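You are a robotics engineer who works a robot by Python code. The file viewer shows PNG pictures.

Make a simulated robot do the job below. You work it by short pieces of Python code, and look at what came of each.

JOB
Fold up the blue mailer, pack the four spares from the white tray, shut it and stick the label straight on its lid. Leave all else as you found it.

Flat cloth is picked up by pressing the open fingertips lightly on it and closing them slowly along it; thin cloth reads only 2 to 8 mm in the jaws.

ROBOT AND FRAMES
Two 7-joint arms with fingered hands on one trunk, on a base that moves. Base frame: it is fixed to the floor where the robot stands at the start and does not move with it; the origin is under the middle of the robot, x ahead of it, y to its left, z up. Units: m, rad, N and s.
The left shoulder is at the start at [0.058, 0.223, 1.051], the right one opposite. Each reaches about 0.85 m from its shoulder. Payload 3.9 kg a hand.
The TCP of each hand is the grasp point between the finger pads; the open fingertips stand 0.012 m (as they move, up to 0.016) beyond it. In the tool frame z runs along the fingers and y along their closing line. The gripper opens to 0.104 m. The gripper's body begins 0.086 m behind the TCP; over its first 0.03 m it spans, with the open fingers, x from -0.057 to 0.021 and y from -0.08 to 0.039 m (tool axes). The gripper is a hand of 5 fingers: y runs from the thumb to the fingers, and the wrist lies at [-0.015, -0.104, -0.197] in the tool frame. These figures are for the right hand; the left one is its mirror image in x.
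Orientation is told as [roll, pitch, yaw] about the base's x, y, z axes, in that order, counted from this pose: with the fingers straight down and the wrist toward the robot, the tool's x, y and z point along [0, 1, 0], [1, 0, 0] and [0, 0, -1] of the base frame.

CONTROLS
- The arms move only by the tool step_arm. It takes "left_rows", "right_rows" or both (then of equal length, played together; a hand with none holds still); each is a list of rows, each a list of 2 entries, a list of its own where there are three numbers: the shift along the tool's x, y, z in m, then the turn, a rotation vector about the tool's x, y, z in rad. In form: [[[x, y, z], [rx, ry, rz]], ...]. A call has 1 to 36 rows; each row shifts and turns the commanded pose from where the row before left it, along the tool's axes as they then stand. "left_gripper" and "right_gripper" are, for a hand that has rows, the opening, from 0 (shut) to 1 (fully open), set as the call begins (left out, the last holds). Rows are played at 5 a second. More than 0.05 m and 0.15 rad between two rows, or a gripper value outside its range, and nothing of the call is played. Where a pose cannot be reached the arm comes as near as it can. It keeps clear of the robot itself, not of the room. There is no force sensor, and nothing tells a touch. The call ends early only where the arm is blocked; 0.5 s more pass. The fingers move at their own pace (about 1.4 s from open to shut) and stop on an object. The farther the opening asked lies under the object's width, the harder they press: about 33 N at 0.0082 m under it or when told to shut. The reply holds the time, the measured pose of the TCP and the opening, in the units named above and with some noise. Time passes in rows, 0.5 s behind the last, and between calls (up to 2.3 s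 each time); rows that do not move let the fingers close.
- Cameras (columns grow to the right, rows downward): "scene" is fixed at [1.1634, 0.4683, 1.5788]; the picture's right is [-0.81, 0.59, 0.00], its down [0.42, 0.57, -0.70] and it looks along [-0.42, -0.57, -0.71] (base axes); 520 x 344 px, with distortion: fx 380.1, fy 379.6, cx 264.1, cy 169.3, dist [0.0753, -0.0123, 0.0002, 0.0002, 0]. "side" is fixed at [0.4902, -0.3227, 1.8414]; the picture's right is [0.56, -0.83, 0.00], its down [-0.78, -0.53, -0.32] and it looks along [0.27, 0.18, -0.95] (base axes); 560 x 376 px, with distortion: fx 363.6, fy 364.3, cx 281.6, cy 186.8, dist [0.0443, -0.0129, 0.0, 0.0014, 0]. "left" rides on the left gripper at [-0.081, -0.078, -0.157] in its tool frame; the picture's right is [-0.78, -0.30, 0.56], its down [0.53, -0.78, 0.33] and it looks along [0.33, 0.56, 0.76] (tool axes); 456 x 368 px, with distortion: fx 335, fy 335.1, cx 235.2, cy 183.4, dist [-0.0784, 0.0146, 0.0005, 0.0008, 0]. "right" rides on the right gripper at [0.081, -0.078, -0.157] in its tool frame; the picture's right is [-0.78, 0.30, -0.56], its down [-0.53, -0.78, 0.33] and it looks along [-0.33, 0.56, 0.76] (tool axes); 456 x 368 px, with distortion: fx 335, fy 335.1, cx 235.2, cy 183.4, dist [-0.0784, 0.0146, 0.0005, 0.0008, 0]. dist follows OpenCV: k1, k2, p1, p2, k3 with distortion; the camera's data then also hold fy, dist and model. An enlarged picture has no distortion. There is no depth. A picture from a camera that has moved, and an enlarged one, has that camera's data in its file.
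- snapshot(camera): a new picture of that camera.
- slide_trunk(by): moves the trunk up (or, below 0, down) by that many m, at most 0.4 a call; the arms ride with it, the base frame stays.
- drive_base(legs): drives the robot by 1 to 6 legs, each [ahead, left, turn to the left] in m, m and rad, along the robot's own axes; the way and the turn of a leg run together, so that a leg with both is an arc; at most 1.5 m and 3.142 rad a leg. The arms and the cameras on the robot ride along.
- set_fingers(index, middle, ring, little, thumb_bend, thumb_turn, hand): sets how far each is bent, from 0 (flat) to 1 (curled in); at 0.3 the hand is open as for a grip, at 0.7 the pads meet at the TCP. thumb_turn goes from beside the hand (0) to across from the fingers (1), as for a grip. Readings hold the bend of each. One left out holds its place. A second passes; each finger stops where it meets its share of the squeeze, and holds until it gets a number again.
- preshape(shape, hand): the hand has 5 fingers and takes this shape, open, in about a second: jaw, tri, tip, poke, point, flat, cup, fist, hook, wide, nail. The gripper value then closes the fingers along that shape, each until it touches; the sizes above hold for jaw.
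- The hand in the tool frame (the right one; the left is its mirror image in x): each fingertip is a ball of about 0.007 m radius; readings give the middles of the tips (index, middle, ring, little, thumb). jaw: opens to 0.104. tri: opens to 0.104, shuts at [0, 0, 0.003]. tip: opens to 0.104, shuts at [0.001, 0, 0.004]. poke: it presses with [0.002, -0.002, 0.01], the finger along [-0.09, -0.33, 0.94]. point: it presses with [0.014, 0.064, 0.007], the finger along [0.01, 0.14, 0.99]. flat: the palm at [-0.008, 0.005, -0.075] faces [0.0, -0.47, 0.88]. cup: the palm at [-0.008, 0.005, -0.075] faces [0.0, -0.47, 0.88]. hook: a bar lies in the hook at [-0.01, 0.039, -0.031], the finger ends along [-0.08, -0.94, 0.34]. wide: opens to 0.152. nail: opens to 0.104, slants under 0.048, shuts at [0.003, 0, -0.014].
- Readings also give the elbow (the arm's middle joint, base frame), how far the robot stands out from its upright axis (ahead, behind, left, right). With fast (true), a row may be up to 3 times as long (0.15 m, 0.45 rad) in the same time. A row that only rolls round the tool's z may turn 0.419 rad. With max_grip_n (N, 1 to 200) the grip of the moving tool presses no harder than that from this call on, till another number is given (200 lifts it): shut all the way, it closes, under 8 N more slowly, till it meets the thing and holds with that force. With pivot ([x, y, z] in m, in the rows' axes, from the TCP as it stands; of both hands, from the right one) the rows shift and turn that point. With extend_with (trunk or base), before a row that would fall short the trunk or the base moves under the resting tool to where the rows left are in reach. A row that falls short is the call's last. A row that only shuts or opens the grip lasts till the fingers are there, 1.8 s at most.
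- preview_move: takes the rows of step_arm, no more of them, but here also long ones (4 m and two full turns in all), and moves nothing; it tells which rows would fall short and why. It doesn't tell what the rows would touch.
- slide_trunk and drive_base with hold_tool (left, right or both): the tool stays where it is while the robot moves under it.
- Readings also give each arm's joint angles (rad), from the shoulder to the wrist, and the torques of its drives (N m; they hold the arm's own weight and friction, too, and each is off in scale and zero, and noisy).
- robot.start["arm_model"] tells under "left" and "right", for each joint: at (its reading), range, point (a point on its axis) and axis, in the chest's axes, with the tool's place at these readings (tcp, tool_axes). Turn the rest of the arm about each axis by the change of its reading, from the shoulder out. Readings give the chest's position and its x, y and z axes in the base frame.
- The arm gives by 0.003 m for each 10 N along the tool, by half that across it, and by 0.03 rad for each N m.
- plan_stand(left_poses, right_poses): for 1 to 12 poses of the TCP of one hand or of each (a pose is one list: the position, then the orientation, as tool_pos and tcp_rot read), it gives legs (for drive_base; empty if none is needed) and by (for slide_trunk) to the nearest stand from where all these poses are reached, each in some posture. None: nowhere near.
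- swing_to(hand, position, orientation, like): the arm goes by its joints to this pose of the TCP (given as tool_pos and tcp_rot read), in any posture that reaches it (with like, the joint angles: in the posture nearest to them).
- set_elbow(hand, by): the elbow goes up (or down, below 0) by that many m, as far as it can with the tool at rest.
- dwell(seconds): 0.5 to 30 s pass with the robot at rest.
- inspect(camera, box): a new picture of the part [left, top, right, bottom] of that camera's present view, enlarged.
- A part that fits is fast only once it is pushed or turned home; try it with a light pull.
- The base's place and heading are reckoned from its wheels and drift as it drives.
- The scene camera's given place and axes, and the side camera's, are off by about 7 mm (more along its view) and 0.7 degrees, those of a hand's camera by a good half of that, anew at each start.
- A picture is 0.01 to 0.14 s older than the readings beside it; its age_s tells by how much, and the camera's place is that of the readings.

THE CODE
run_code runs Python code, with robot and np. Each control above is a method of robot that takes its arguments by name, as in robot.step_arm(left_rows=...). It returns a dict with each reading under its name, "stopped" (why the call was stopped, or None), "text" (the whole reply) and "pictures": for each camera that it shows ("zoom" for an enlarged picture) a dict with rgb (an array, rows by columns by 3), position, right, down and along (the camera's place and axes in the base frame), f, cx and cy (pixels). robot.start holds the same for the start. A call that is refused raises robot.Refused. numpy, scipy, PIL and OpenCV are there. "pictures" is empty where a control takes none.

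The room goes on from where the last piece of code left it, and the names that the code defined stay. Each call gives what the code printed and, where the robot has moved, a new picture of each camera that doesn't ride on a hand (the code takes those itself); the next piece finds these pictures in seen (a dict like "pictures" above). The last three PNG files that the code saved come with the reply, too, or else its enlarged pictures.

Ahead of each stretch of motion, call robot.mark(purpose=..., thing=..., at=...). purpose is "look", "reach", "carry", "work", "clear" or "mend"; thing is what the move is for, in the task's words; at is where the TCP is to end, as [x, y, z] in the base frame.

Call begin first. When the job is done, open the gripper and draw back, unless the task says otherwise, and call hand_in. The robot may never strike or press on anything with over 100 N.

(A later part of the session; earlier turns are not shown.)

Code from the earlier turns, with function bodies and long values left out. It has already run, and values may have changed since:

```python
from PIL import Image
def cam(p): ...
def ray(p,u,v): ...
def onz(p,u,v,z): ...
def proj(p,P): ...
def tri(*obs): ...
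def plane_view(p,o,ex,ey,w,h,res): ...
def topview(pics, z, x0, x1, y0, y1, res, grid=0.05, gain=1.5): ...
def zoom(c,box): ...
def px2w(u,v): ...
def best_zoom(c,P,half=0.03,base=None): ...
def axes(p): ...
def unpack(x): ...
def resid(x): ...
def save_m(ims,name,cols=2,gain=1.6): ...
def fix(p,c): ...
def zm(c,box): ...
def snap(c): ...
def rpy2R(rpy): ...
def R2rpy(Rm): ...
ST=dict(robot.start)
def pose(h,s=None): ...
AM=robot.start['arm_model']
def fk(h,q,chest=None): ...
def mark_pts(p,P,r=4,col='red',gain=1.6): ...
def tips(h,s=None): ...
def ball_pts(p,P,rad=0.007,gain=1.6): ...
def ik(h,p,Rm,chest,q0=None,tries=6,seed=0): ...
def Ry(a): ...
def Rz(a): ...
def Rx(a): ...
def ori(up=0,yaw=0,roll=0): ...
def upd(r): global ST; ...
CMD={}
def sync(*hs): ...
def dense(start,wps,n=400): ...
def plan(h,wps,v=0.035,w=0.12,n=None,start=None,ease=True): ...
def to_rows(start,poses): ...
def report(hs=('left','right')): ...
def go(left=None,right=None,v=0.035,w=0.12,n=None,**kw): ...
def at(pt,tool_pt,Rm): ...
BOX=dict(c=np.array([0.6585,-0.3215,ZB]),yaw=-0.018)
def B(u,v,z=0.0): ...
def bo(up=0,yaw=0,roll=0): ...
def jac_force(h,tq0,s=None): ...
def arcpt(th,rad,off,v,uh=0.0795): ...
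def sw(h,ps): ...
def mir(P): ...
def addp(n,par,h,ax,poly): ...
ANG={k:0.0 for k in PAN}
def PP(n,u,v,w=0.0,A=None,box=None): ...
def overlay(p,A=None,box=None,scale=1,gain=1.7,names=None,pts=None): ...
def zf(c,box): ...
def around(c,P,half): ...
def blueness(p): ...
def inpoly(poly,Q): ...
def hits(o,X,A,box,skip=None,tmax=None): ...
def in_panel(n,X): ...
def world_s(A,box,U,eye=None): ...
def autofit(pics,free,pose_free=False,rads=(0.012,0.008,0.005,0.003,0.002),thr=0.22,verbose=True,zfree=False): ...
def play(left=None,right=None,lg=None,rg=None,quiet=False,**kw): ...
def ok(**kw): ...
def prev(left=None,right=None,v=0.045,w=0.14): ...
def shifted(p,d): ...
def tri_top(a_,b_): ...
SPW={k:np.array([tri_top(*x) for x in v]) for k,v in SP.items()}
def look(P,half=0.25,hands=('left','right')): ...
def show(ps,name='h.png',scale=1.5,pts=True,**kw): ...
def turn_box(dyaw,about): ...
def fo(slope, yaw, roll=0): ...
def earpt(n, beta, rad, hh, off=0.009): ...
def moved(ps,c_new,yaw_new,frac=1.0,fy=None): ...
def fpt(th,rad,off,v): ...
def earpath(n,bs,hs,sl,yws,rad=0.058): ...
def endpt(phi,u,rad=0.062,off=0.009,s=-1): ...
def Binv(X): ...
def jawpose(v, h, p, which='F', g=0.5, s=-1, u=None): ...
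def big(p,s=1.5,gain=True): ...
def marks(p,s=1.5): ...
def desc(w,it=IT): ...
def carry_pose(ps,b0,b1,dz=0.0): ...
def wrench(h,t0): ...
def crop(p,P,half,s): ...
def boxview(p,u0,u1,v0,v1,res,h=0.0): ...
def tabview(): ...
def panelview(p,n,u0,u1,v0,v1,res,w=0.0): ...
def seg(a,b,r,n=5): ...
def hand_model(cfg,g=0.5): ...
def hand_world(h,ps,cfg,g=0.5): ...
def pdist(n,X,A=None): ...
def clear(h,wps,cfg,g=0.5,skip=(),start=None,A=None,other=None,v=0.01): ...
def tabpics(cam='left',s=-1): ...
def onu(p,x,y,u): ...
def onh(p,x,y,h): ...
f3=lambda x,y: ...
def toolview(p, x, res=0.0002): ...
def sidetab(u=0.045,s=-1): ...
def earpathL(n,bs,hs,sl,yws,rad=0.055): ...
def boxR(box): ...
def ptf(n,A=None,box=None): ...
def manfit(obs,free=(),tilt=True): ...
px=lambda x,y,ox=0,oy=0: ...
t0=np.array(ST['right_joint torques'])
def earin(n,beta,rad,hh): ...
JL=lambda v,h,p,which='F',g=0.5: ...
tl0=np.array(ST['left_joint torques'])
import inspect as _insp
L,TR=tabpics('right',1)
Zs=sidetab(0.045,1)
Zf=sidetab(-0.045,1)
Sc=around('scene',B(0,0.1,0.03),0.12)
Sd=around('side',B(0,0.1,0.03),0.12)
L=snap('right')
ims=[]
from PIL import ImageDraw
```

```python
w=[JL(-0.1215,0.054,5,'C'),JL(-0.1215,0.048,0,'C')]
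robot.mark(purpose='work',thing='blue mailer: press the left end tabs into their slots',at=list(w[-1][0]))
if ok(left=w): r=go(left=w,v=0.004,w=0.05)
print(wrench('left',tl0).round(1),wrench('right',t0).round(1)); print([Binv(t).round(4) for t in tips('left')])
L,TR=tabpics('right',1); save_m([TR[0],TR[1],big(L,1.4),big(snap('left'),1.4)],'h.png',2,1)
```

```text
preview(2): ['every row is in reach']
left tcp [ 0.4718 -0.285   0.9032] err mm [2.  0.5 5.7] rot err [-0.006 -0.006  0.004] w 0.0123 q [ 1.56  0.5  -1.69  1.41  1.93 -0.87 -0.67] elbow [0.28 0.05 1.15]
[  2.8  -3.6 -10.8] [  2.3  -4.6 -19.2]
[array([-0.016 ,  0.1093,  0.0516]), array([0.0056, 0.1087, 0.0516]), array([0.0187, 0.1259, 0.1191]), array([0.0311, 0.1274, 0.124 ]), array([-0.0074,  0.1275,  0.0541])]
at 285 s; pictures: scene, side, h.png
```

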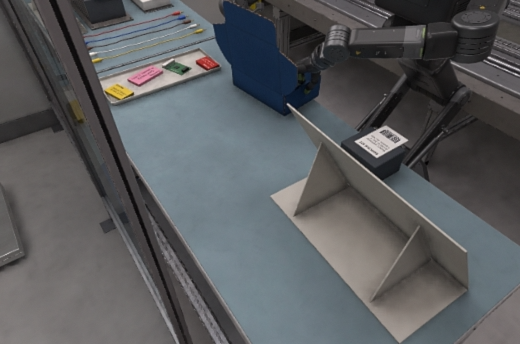

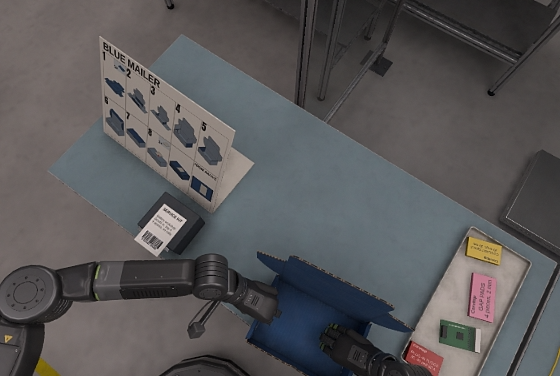

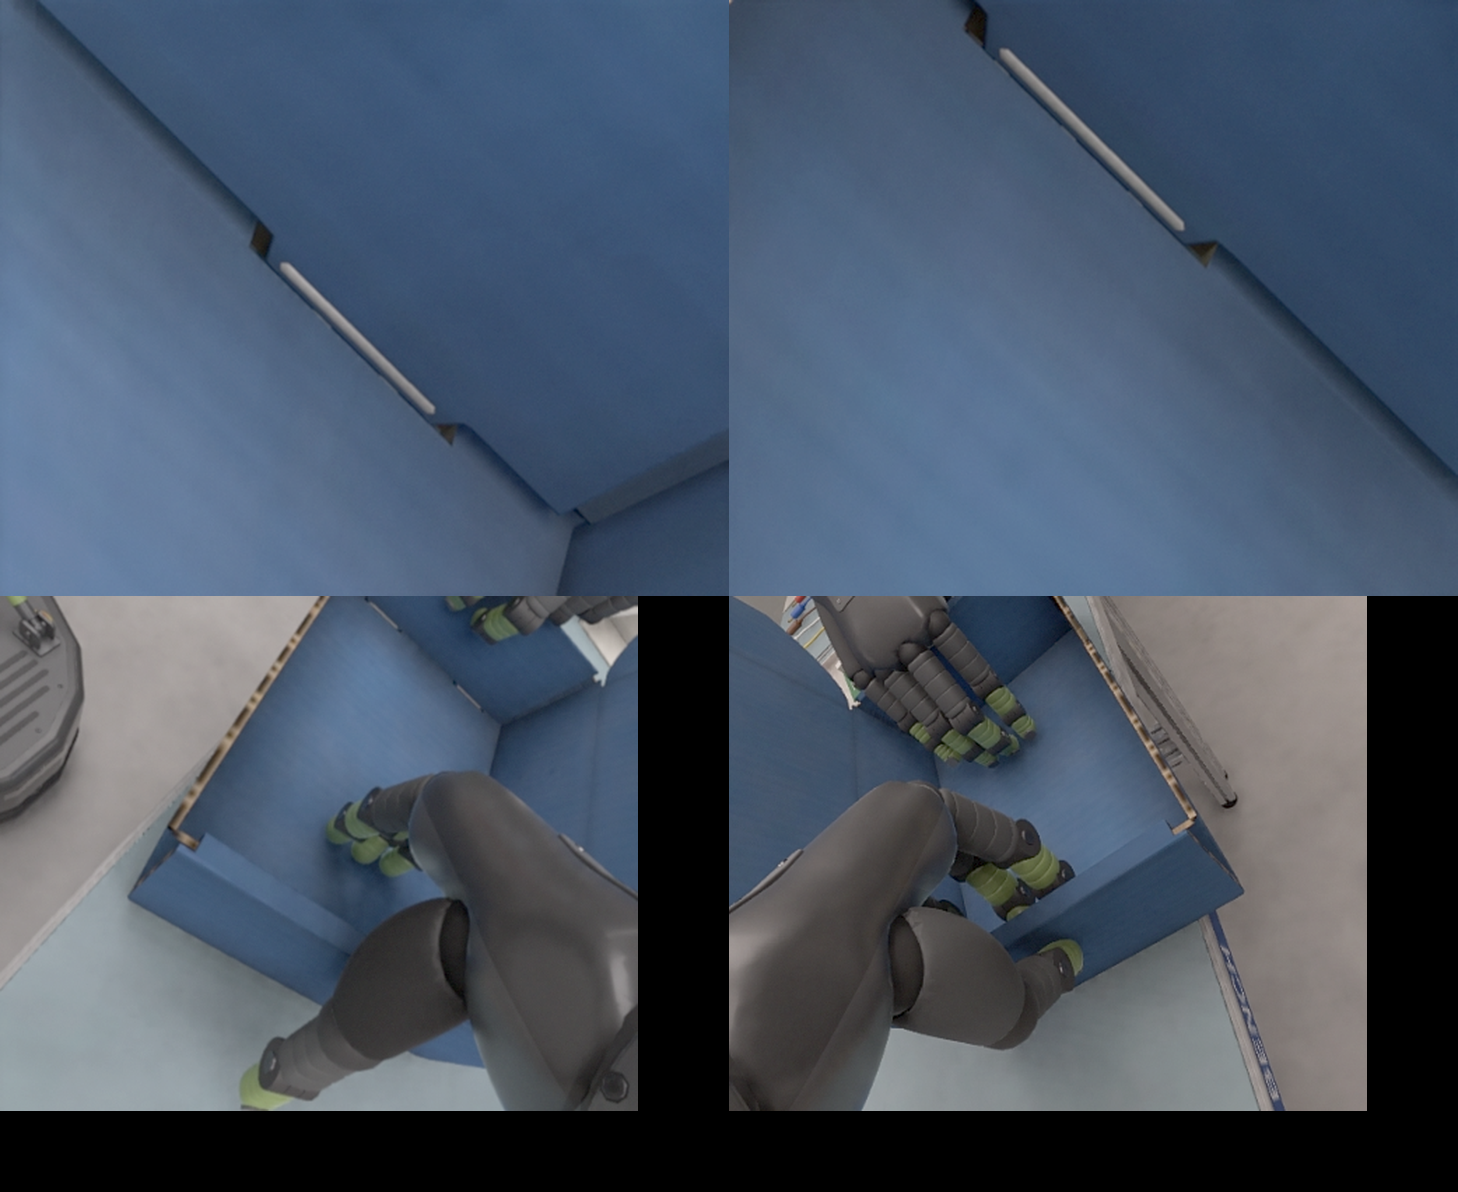

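```python
w=[JL(-0.1215,0.028,0,'C')]
if ok(left=w): r=go(left=w,v=0.004,w=0.05,max_grip_n=8)
print(wrench('left',tl0).round(1),wrench('right',t0).round(1)); print([Binv(t).round(4) for t in tips('left')],Binv(pose('left')[0]).round(4))
L,TR=tabpics('right',1); save_m([TR[0],TR[1],big(L,1.4),big(snap('left'),1.4)],'h.png',2,1)
```

```text
preview(1): ['every row is in reach']
left tcp [ 0.4725 -0.2874  0.8918] err mm [ 2.7 -1.9 14.3] rot err [-0.007 -0.025  0.001] w 0.0127 q [ 1.54  0.49 -1.7   1.4   1.92 -0.83 -0.69] elbow [0.28 0.05 1.14]
[  1.6  -2.2 -24.8] [  1.   -3.8 -19. ]
[array([-0.0132,  0.1092,  0.0389]), array([0.0036, 0.1071, 0.0405]), array([0.0181, 0.1246, 0.1099]), array([0.0301, 0.1251, 0.1133]), array([-0.0055,  0.1282,  0.0414])] [-0.0056  0.1192  0.0423]
at 287 s; pictures: scene, side, h.png
```

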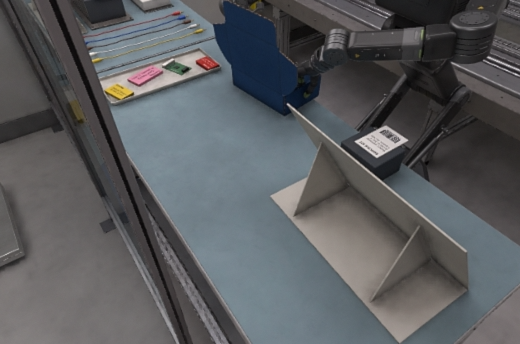

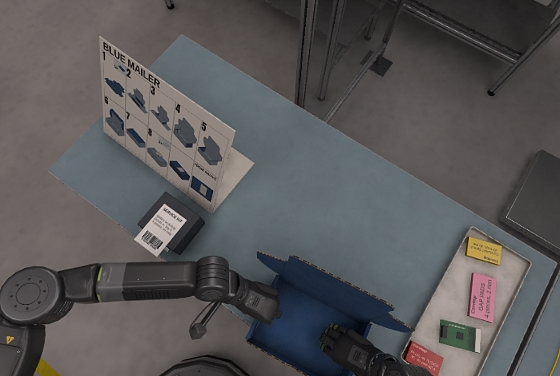

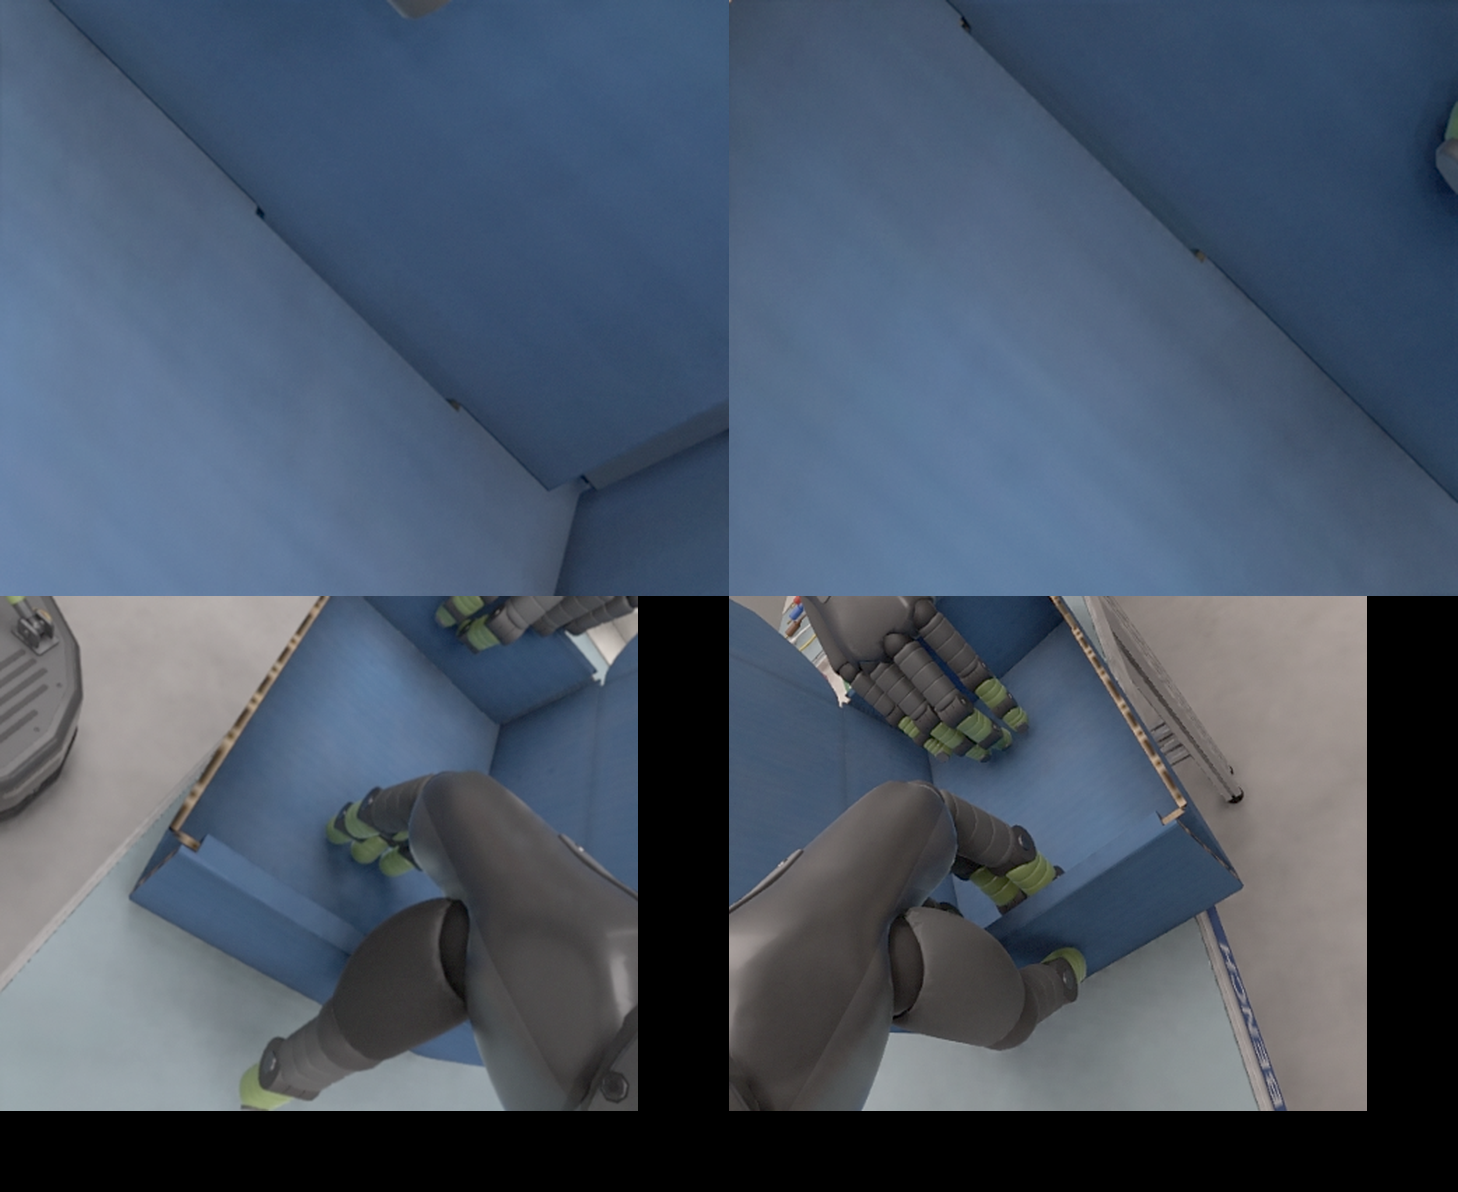

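```python
BOX['c']=BOX['c']+(B(0,-0.002)-B(0,0))
wl=[JL(-0.1205,0.044,0,'C')]
wr=[jawpose(-0.049,0.012,-8,'F',g=1,u=-0.007),jawpose(-0.1205,0.052,0,'C',u=-0.007)]
print(clear('right',wr,'jaw',1.0,skip=('floor',)))
print(ok(left=wl,right=wr))
```

```text
{'bench': ('0.0008', 'fing', '0')}
preview(2): ['every row is in reach']
True
at 287 s; pictures: scene, side
```

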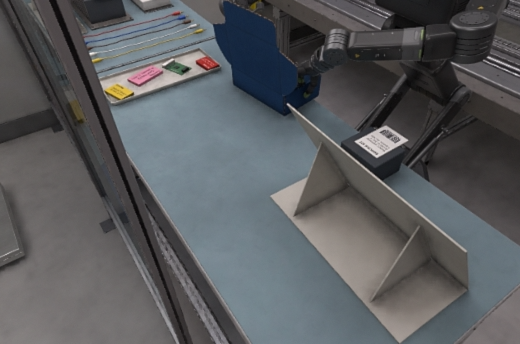

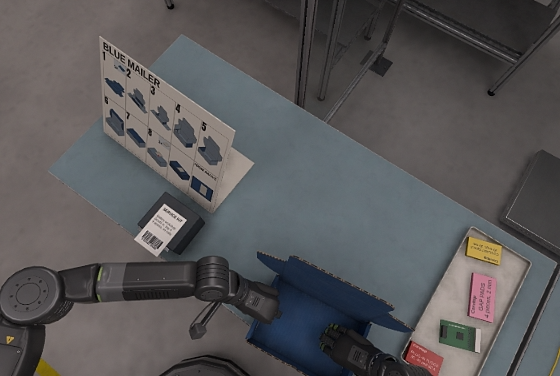

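```python
robot.mark(purpose='reach',thing='blue mailer: right end wall, to slide the box onto the bench',at=list(wr[-1][0]))
r=go(left=wl,right=wr,v=0.015,w=0.06,rg=0.55,max_grip_n=10)
if not r['bad']:
    r=play(right=[CMD['right']],rg=0,max_grip_n=10)
print(wrench('left',tl0).round(1),wrench('right',t0).round(1))
print([Binv(t).round(4) for t in tips('left')],[Binv(t).round(4) for t in tips('right')])
V=look(B(0,0,0.1),0.25); show(V)
```

```text
left tcp [ 0.4723 -0.2864  0.8924] err mm [ 2.1  2.  -1.1] rot err [ 0.002 -0.004  0.   ] w 0.0115 q [ 1.54  0.48 -1.7   1.4   1.92 -0.86 -0.68] elbow [0.28 0.05 1.14]
right tcp [ 0.5039 -0.5273  0.9007] err mm [ 1.1 -0.1 -0.8] rot err [-0.001 -0.002  0.002] w 0.0572 q [ 1.29  0.61 -1.12  1.01  1.84 -1.51 -1.38] elbow [ 0.24 -0.71  1.09]
right tcp [ 0.5029 -0.5263  0.901 ] err mm [ 0.1  0.9 -0.5] rot err [-0.001 -0.     0.005] w 0.0028 q [ 1.29  0.61 -1.12  1.01  1.84 -1.51 -1.38] elbow [ 0.24 -0.7   1.08]
[ 3.1 -4.4 -4. ] [ 2.1 -2.7 -0.9]
[array([-0.0147,  0.1112,  0.0407]), array([0.0034, 0.1109, 0.04  ]), array([0.0184, 0.126 , 0.1097]), array([0.0314, 0.1274, 0.1133]), array([-0.0055,  0.131 ,  0.0408])] [array([-0.0121, -0.1103,  0.0464]), array([ 0.0042, -0.1095,  0.0473]), array([ 0.021 , -0.1085,  0.0518]), array([ 0.0364, -0.1109,  0.063 ]), array([-0.0068, -0.1295,  0.0479])]
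at 293 s; pictures: scene, side, h.png
```

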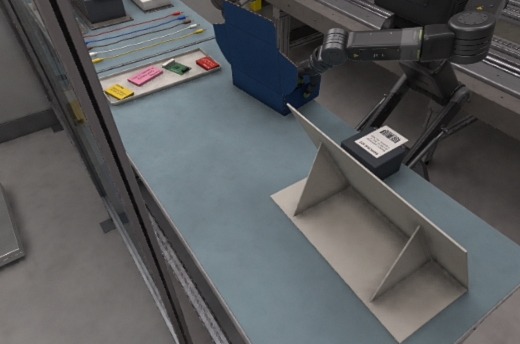

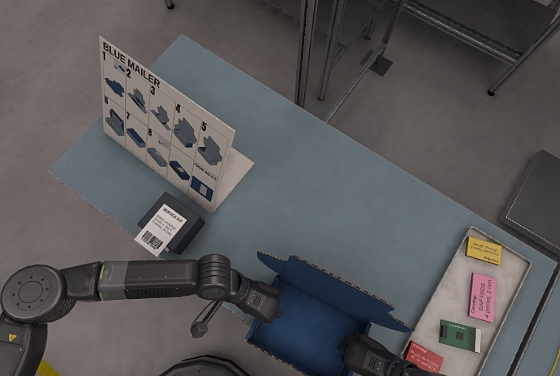

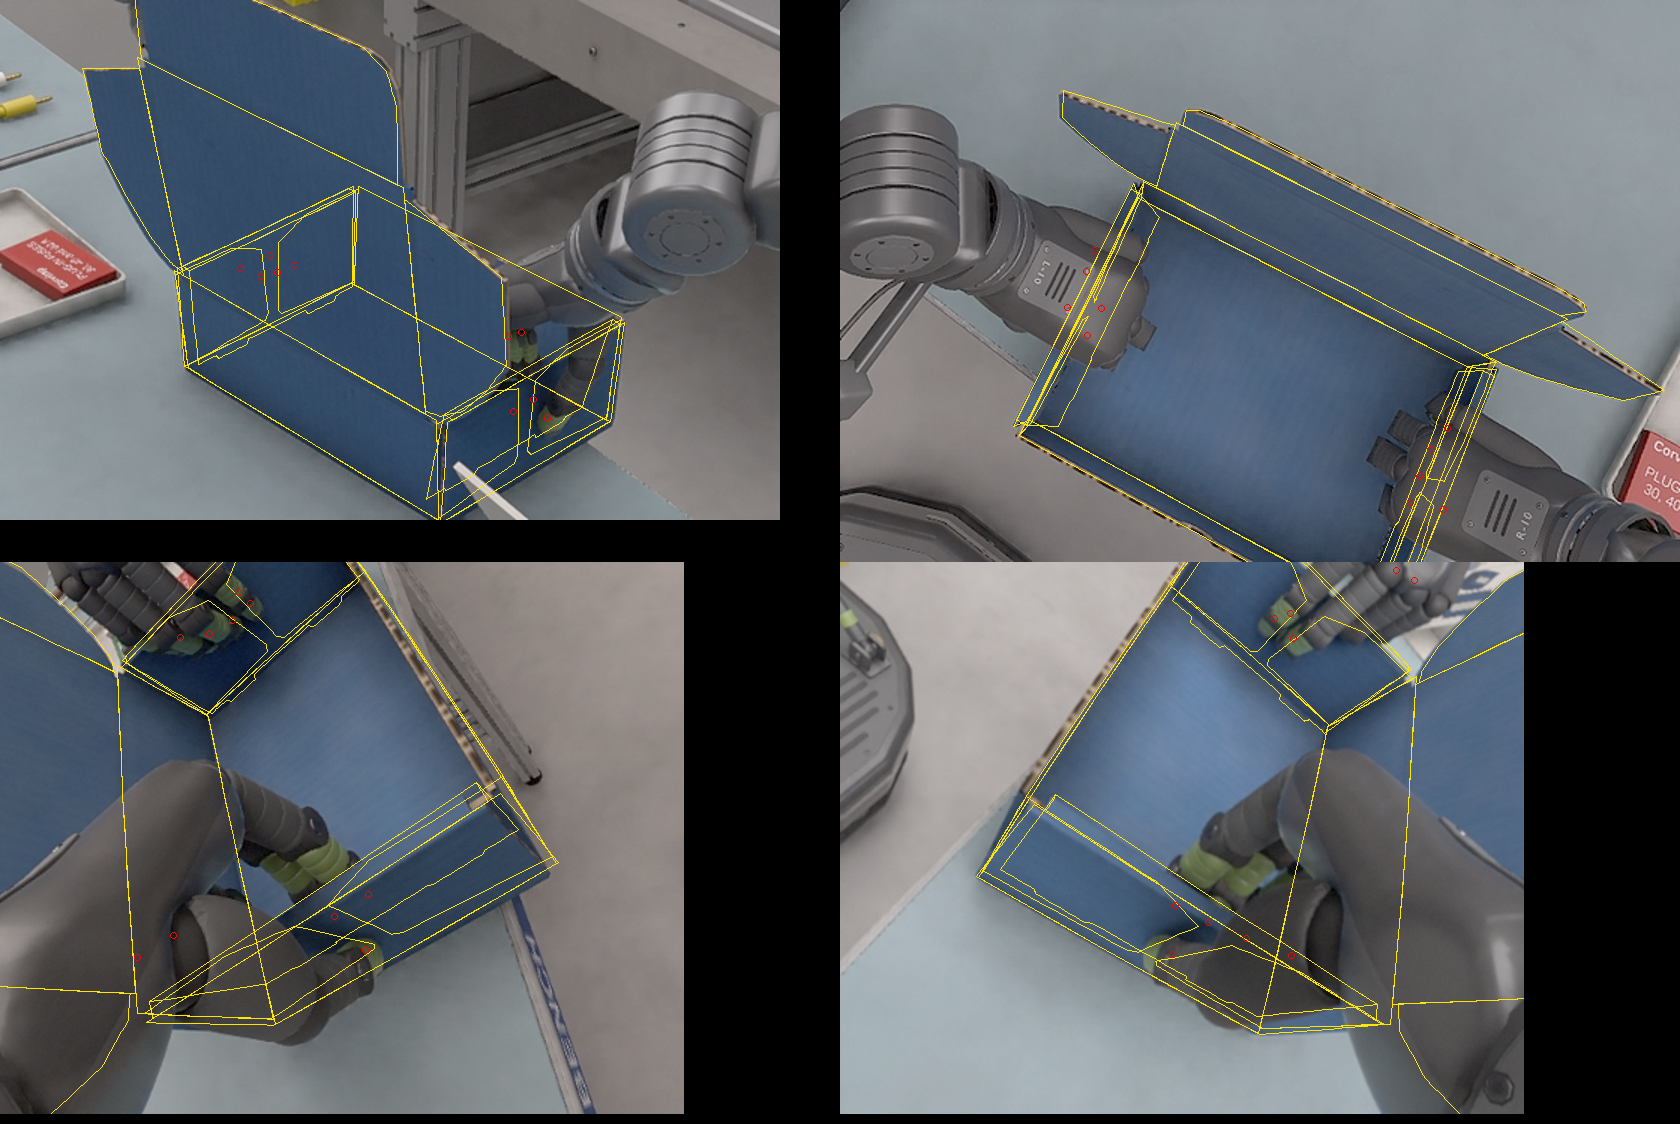

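```python
ANG.update(outL=90,brL=90,inL=90,outR=90,brR=90,inR=90)
b0=dict(BOX); b1=dict(BOX); b1['c']=np.array([0.56,-0.365,0.8495]); b1['yaw']=0.0
def mid(b0,b1,f): 
    b=dict(b0); b['c']=b0['c']*(1-f)+b1['c']*f; b['yaw']=b0['yaw']*(1-f)+b1['yaw']*f; return b
W={h:[carry_pose(CMD[h],b0,mid(b0,b1,f),0.001) for f in (0.5,1.0)] for h in('left','right')}
print([round(sw(h,W[h][-1]),3) for h in W])
robot.mark(purpose='carry',thing='blue mailer: slide it fully onto the bench',at=list(W['right'][-1][0]))
if ok(**W):
    r=go(**W,v=0.018,w=0.06)
    if not r['bad']: BOX.update(b1)
V=look(B(0,0,0.1),0.25); autofit(V,['front','back','lid','tuck','dL','dR'],True); show(V)
```

```text
[np.float64(0.596), np.float64(0.602)]
preview(4): ['every row is in reach']
left tcp [ 0.5553 -0.2437  0.8929] err mm [ 3.3  0.8 -1.6] rot err [-0.     0.001  0.001] w 0.0107 q [ 1.48  0.31 -1.53  0.81  2.08 -1.19 -1.2 ] elbow [ 0.29 -0.01  1.13]
right tcp [ 0.5538 -0.4854  0.901 ] err mm [ 0.8  0.1 -1.5] rot err [-0.001 -0.002  0.004] w 0.0034 q [ 1.35  0.42 -1.13  0.77  1.78 -1.45 -1.33] elbow [ 0.27 -0.65  1.1 ]
fit {'front': (89.1, 16), 'back': (85.7, 43), 'lid': (-0.8, 1), 'tuck': (0.6, 40), 'dL': (2.7, 26), 'dR': (0.2, 53)} box [ 0.5588 -0.3649  0.8495] -0.0062 n [197, 97, 42, 81] med mm 0.53
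at 294 s; pictures: scene, side, h.png
```

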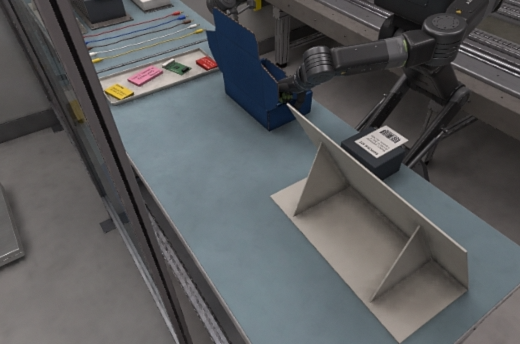

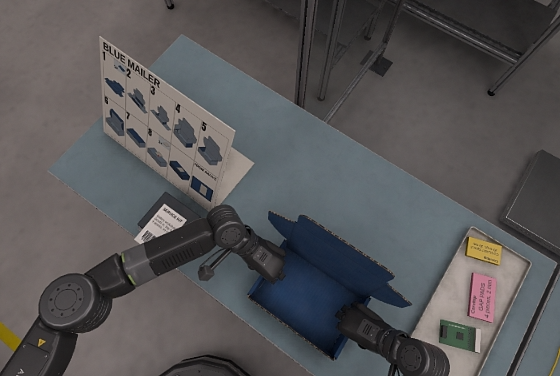

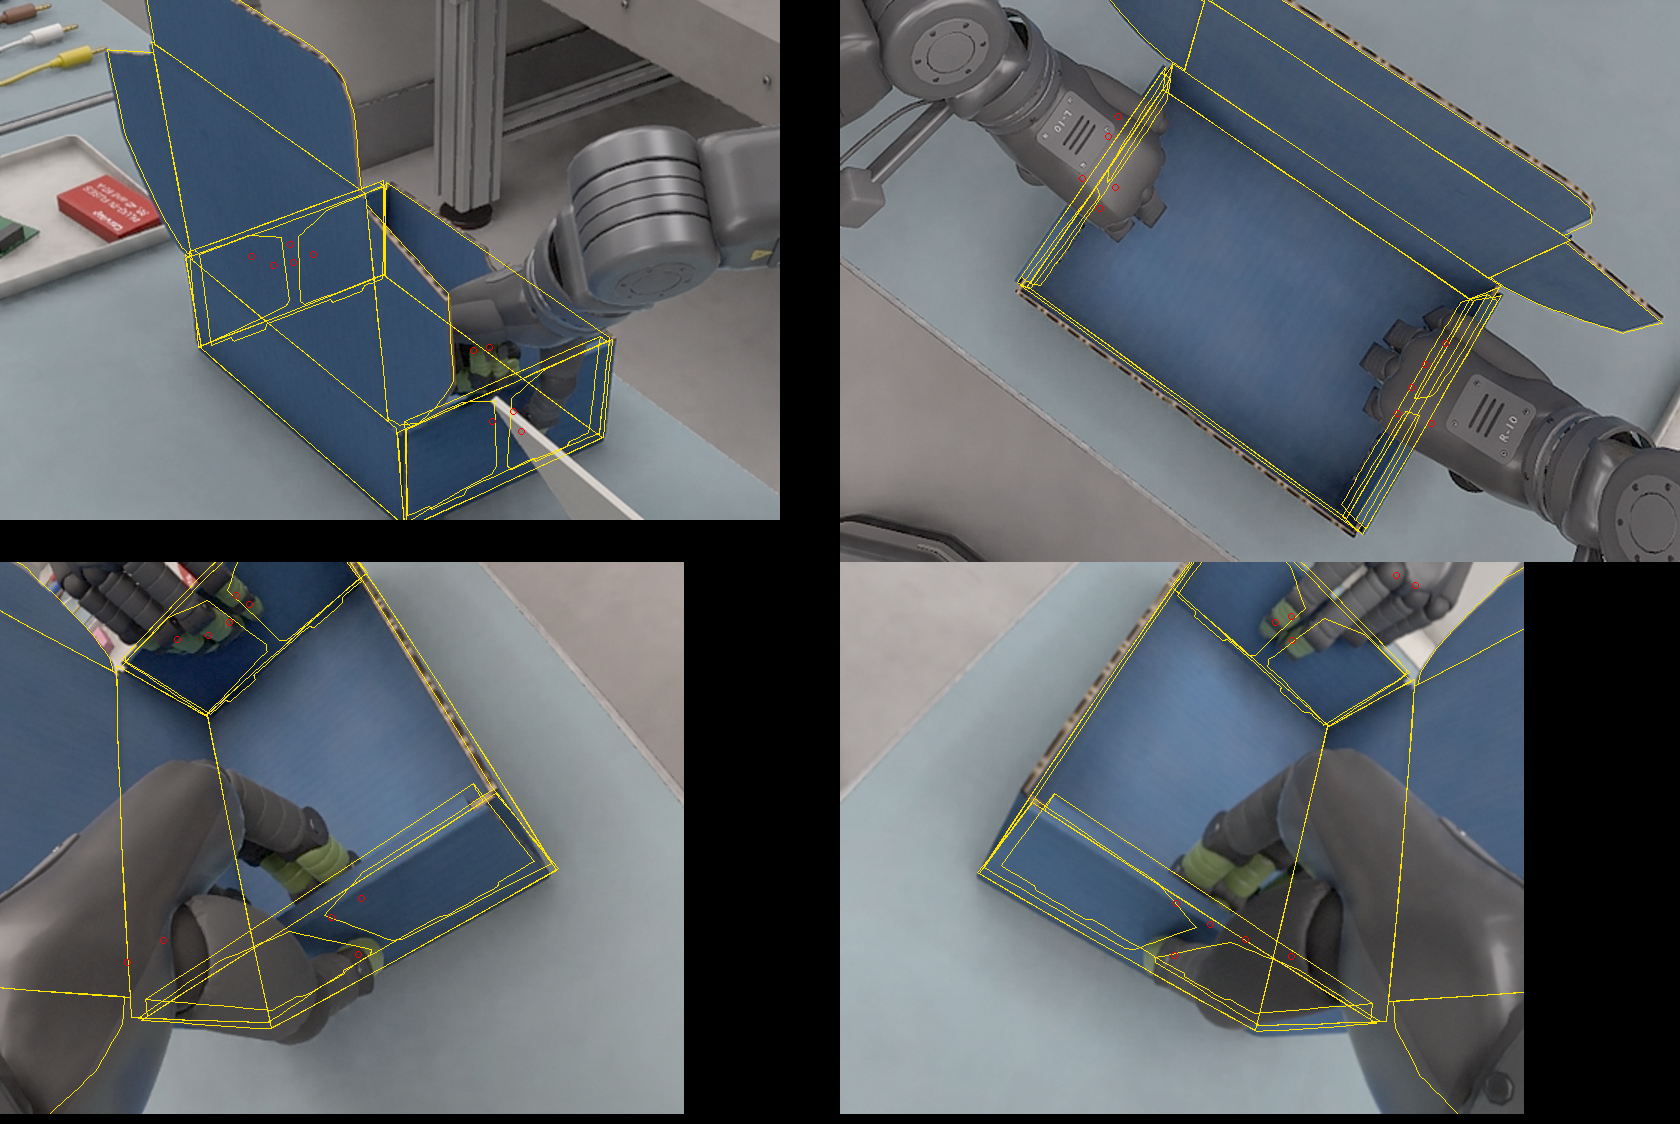

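```python
print(SPW)
ims=[]
for P in [(0.927,-0.687,0.86),(0.815,-0.73,0.86),(0.70,-0.725,0.855),(0.60,-0.67,0.86)]:
    ims.append(big(around('side',np.array(P),0.075),1.1))
for P in [(0.927,-0.687,0.86),(0.815,-0.73,0.86),(0.70,-0.725,0.855),(0.60,-0.67,0.86)]:
    ims.append(big(around('scene',np.array(P),0.075),1.1))
save_m(ims,'h.png',4,1)
Image.fromarray(big(zm('side',[95,95,240,195]),2.5)).save('b.png')
```

```text
{'yellow': array([[ 0.93898168, -0.6342388 ,  0.86038433],
       [ 0.9634196 , -0.71480672,  0.86064017],
       [ 0.91457107, -0.72911657,  0.86082762],
       [ 0.89012146, -0.64895313,  0.8605909 ]]), 'pink': array([[ 0.85796501, -0.68204446,  0.86065785],
       [ 0.87653509, -0.7361184 ,  0.86110066],
       [ 0.77252294, -0.77074882,  0.86090538],
       [ 0.75441682, -0.71625971,  0.86098378]]), 'pcb': array([[ 0.70972421, -0.66591936,  0.85021781],
       [ 0.65733226, -0.68518093,  0.85130322],
       [ 0.73751734, -0.74237589,  0.86076207],
       [ 0.74071467, -0.7522482 ,  0.86162039],
       [ 0.69077342, -0.77091362,  0.86231531],
       [ 0.68684503, -0.76067586,  0.86204556],
       [ 0.70102372, -0.68447275,  0.85929793]]), 'red': array([[ 0.6217023 , -0.6256046 ,  0.8628517 ],
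       [ 0.63032805, -0.70466575,  0.86339161],
       [ 0.57463952, -0.63075485,  0.86358087]]), 'rim': array([[ 0.96868507, -0.62967403,  0.86123157],
       [ 0.57384704, -0.62055176,  0.86140833]])}
at 294 s; pictures: b.png
```

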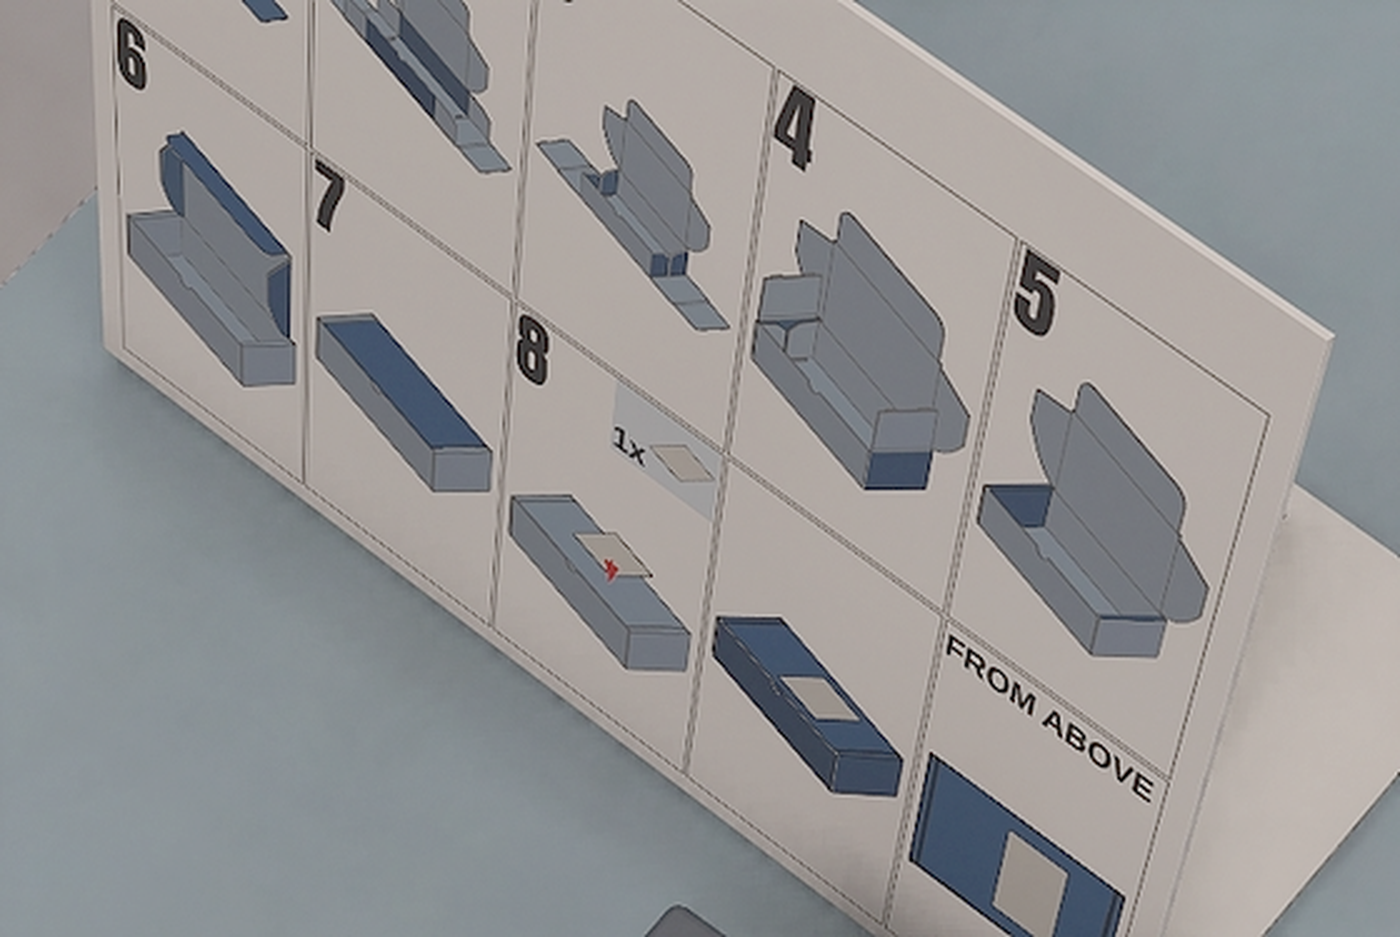

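View /workdir/runs/start0/h.png

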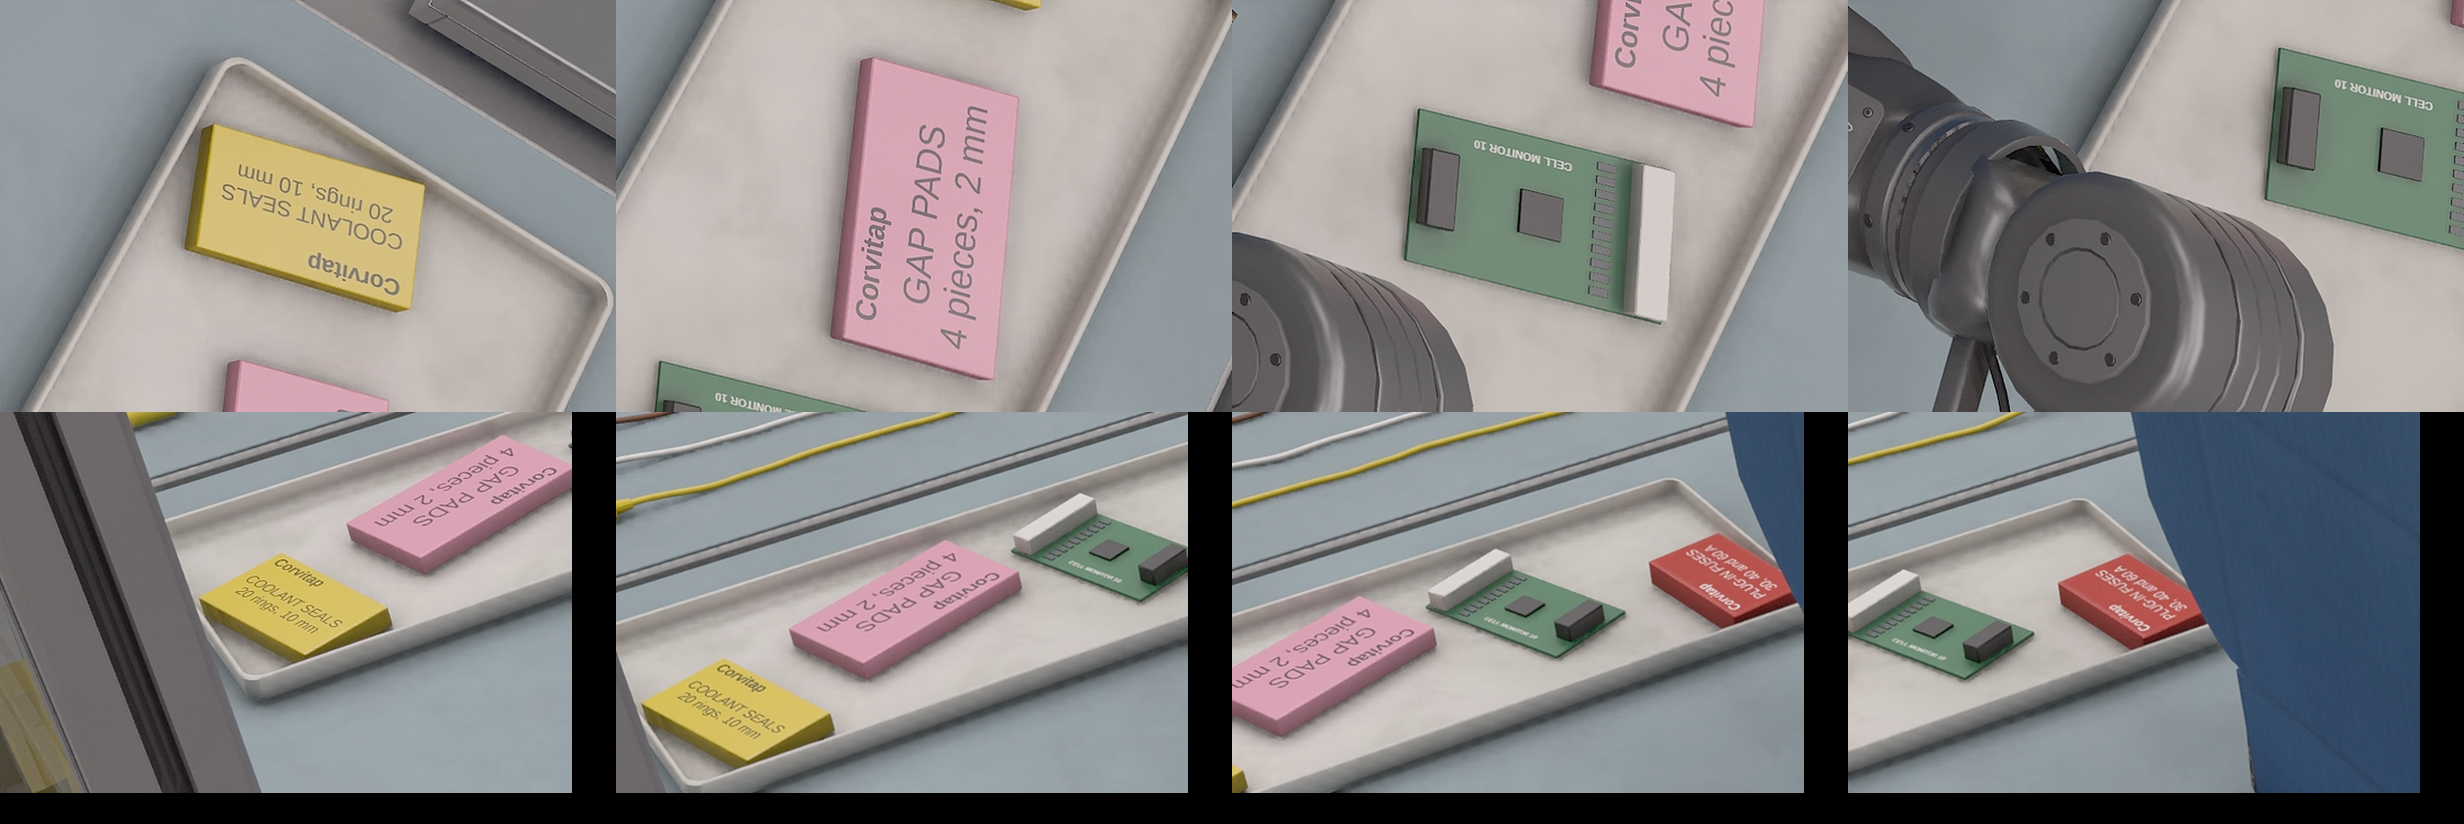

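```python
print(np.round(AM['right']['range'],2)); print([k for k in ST if k not in('text','pictures')])
cR0=Rz(0.012)@np.array(ST['chest axes']).T
def chest(bx,by,th=0,z=1.168): return (np.array([bx,by,0])+Rz(th)@np.array([-0.014,0,z]),Rz(th)@cR0)
PO={'yel':((0.925,-0.68,0.866),ori(0,17)),'pink108':((0.813,-0.731,0.866),ori(0,108)),'pink-72':((0.813,-0.731,0.866),ori(0,-72)),
    'red':((0.60,-0.673,0.866),ori(0,6)),'pcb110':((0.697,-0.725,0.866),ori(0,110)),'pcb-70':((0.697,-0.725,0.866),ori(0,-70)),
    'bL90':((0.56,-0.32,0.866),ori(0,90)),'bR0':((0.56,-0.405,0.866),ori(0,0)),'bR90':((0.56,-0.405,0.88),ori(0,90)),'hi0':((0.56,-0.405,0.98),ori(0,0)),'hi90':((0.56,-0.32,0.99),ori(0,90))}
for st in [(0.22,-0.38,0,1.168),(0.26,-0.45,0,1.168),(0.27,-0.52,0,1.168),(0.27,-0.52,0,1.26),(0.27,-0.58,0,1.2)]:
    ch=chest(*st); out=[]
    for k,(p,R_) in PO.items():
        q,e,m,el=ik('right',np.array(p),R_,ch,tries=4); out.append('%s e%.0f m%.2f'%(k,e*1000,m))
    print(st,out)
```

```text
[[-1.15  2.97]
 [-0.4   2.57]
 [-2.57  2.57]
 [ 0.03  2.51]
 [-2.86  2.86]
 [-2.01  2.01]
 [-3.    3.  ]]
['stopped', 'time', 'left_tool_pos', 'left_tcp_rot', 'left_width', 'left_shape', 'left_bend', 'left_fingertips', 'left_joint angles', 'left_joint torques', 'left_elbow', 'right_tool_pos', 'right_tcp_rot', 'right_width', 'right_shape', 'right_bend', 'right_fingertips', 'right_joint angles', 'right_joint torques', 'right_elbow', 'trunk travel left (down, up)', 'robot x, y, heading', 'stands out', 'chest position', 'chest axes', 'arm_model', "left joints allow a turn about the tool's z of", "right joints allow a turn about the tool's z of", 'right hand out of reach, approached as far as the arm can', 'taken', 'stopped in row 16 (left hand)']
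(0.22, -0.38, 0, 1.168) ['yel e0 m0.65', 'pink108 e20 m0.10', 'pink-72 e0 m0.43', 'red e0 m0.20', 'pcb110 e0 m0.50', 'pcb-70 e0 m0.21', 'bL90 e0 m0.10', 'bR0 e0 m0.22', 'bR90 e0 m0.03', 'hi0 e0 m0.15', 'hi90 e0 m0.24']
(0.26, -0.45, 0, 1.168) ['yel e0 m0.99', 'pink108 e0 m0.47', 'pink-72 e0 m0.36', 'red e0 m0.02', 'pcb110 e0 m0.65', 'pcb-70 e0 m0.26', 'bL90 e0 m0.59', 'bR0 e0 m0.31', 'bR90 e0 m0.40', 'hi0 e0 m0.25', 'hi90 e0 m0.28']
(0.27, -0.52, 0, 1.168) ['yel e0 m0.91', 'pink108 e0 m0.59', 'pink-72 e0 m0.33', 'red e2 m0.00', 'pcb110 e0 m0.75', 'pcb-70 e0 m0.27', 'bL90 e0 m0.41', 'bR0 e0 m0.07', 'bR90 e0 m0.51', 'hi0 e0 m0.23', 'hi90 e0 m0.14']
(0.27, -0.52, 0, 1.26) ['yel e0 m0.83', 'pink108 e0 m0.63', 'pink-72 e0 m0.35', 'red e0 m0.18', 'pcb110 e0 m0.82', 'pcb-70 e0 m0.22', 'bL90 e0 m0.41', 'bR0 e0 m0.23', 'bR90 e0 m0.64', 'hi0 e0 m0.02', 'hi90 e0 m0.41']
(0.27, -0.58, 0, 1.2) ['yel e0 m0.76', 'pink108 e0 m0.67', 'pink-72 e0 m0.32', 'red e0 m0.11', 'pcb110 e0 m0.83', 'pcb-70 e0 m0.25', 'bL90 e0 m0.23', 'bR0 e0 m0.12', 'bR90 e0 m0.49', 'hi0 e0 m0.07', 'hi90 e0 m0.00']
at 294 s; pictures: none, as the robot has not moved
```

```python
up=lambda ps,dz,dx=0,dy=0:(ps[0]+[dx,dy,dz],ps[1])
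wl=[up(CMD['left'],0.06),(np.array([0.46,-0.17,1.00]),ori(0,-75)),(np.array([0.245,0.04,1.02]),ori(0,-45))]
wr=[up(CMD['right'],0.055),(np.array([0.555,-0.56,0.975]),ori(0,60)),(np.array([0.585,-0.668,0.935]),ori(0,6))]
print(clear('left',wl,'jaw',0.4),clear('right',wr,'jaw',0.7))
print(sw('left',wl[-1]),sw('right',wr[-1]),ok(left=wl,right=wr))
```

```text
{} {}
preview(14): ['every row is in reach']
0.29373400172621755 0.5361075930671431 True
at 294 s; pictures: scene, side
```

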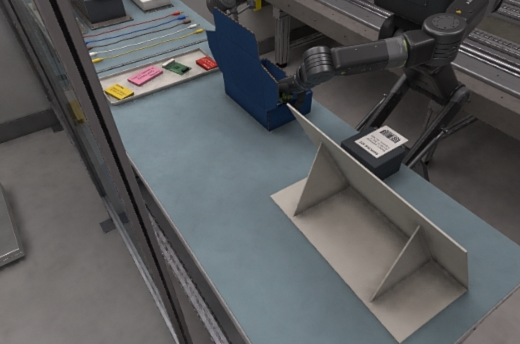

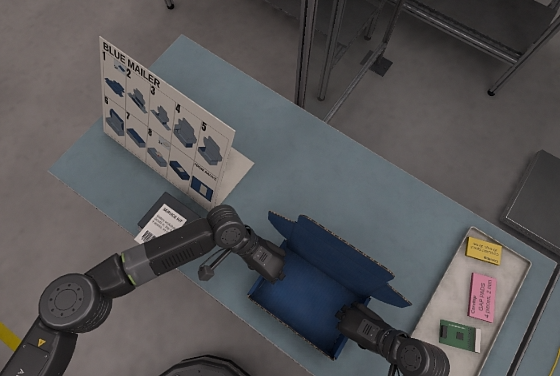

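```python
robot.mark(purpose='clear',thing='blue mailer',at=list(wr[0][0]))
r=play(left=[CMD['left']],right=[CMD['right']],lg=0.45,rg=0.45,max_grip_n=40)
if not r['bad']:
    robot.mark(purpose='reach',thing='red carton of plug-in fuses (spare)',at=list(wr[-1][0]))
    r=go(left=wl,right=wr,v=0.035,w=0.12,rg=0.8)
V=look(B(0,0,0.1),0.25); show(V)
Lr=V[3]; Image.fromarray(big(Lr,2.2)).save('a.png')
```

```text
left tcp [ 0.5547 -0.2415  0.8981] err mm [2.7 3.  3.6] rot err [-0.007 -0.01   0.009] w 0.0459 q [ 1.48  0.32 -1.53  0.82  2.08 -1.18 -1.2 ] elbow [ 0.29 -0.01  1.12]
right tcp [ 0.5533 -0.485   0.9013] err mm [ 0.3  0.5 -1.2] rot err [-0.001 -0.004  0.003] w 0.0453 q [ 1.35  0.42 -1.13  0.76  1.78 -1.45 -1.33] elbow [ 0.27 -0.65  1.1 ]
left tcp [0.2441 0.0415 1.0194] err mm [-0.9  1.5 -0.6] rot err [-0.001 -0.005  0.003] w 0.0464 q [ 1.88  1.87 -1.56  2.3   1.9  -1.2  -0.35] elbow [-0.09  0.23  1.14]
right tcp [ 0.5846 -0.6674  0.9336] err mm [-0.4  0.6 -1.4] rot err [-0.    -0.005  0.005] w 0.0839 q [ 1.39  0.88 -1.28  1.25  1.24 -1.    0.26] elbow [ 0.19 -0.77  1.12]
at 301 s; pictures: scene, side, h.png, a.png
```

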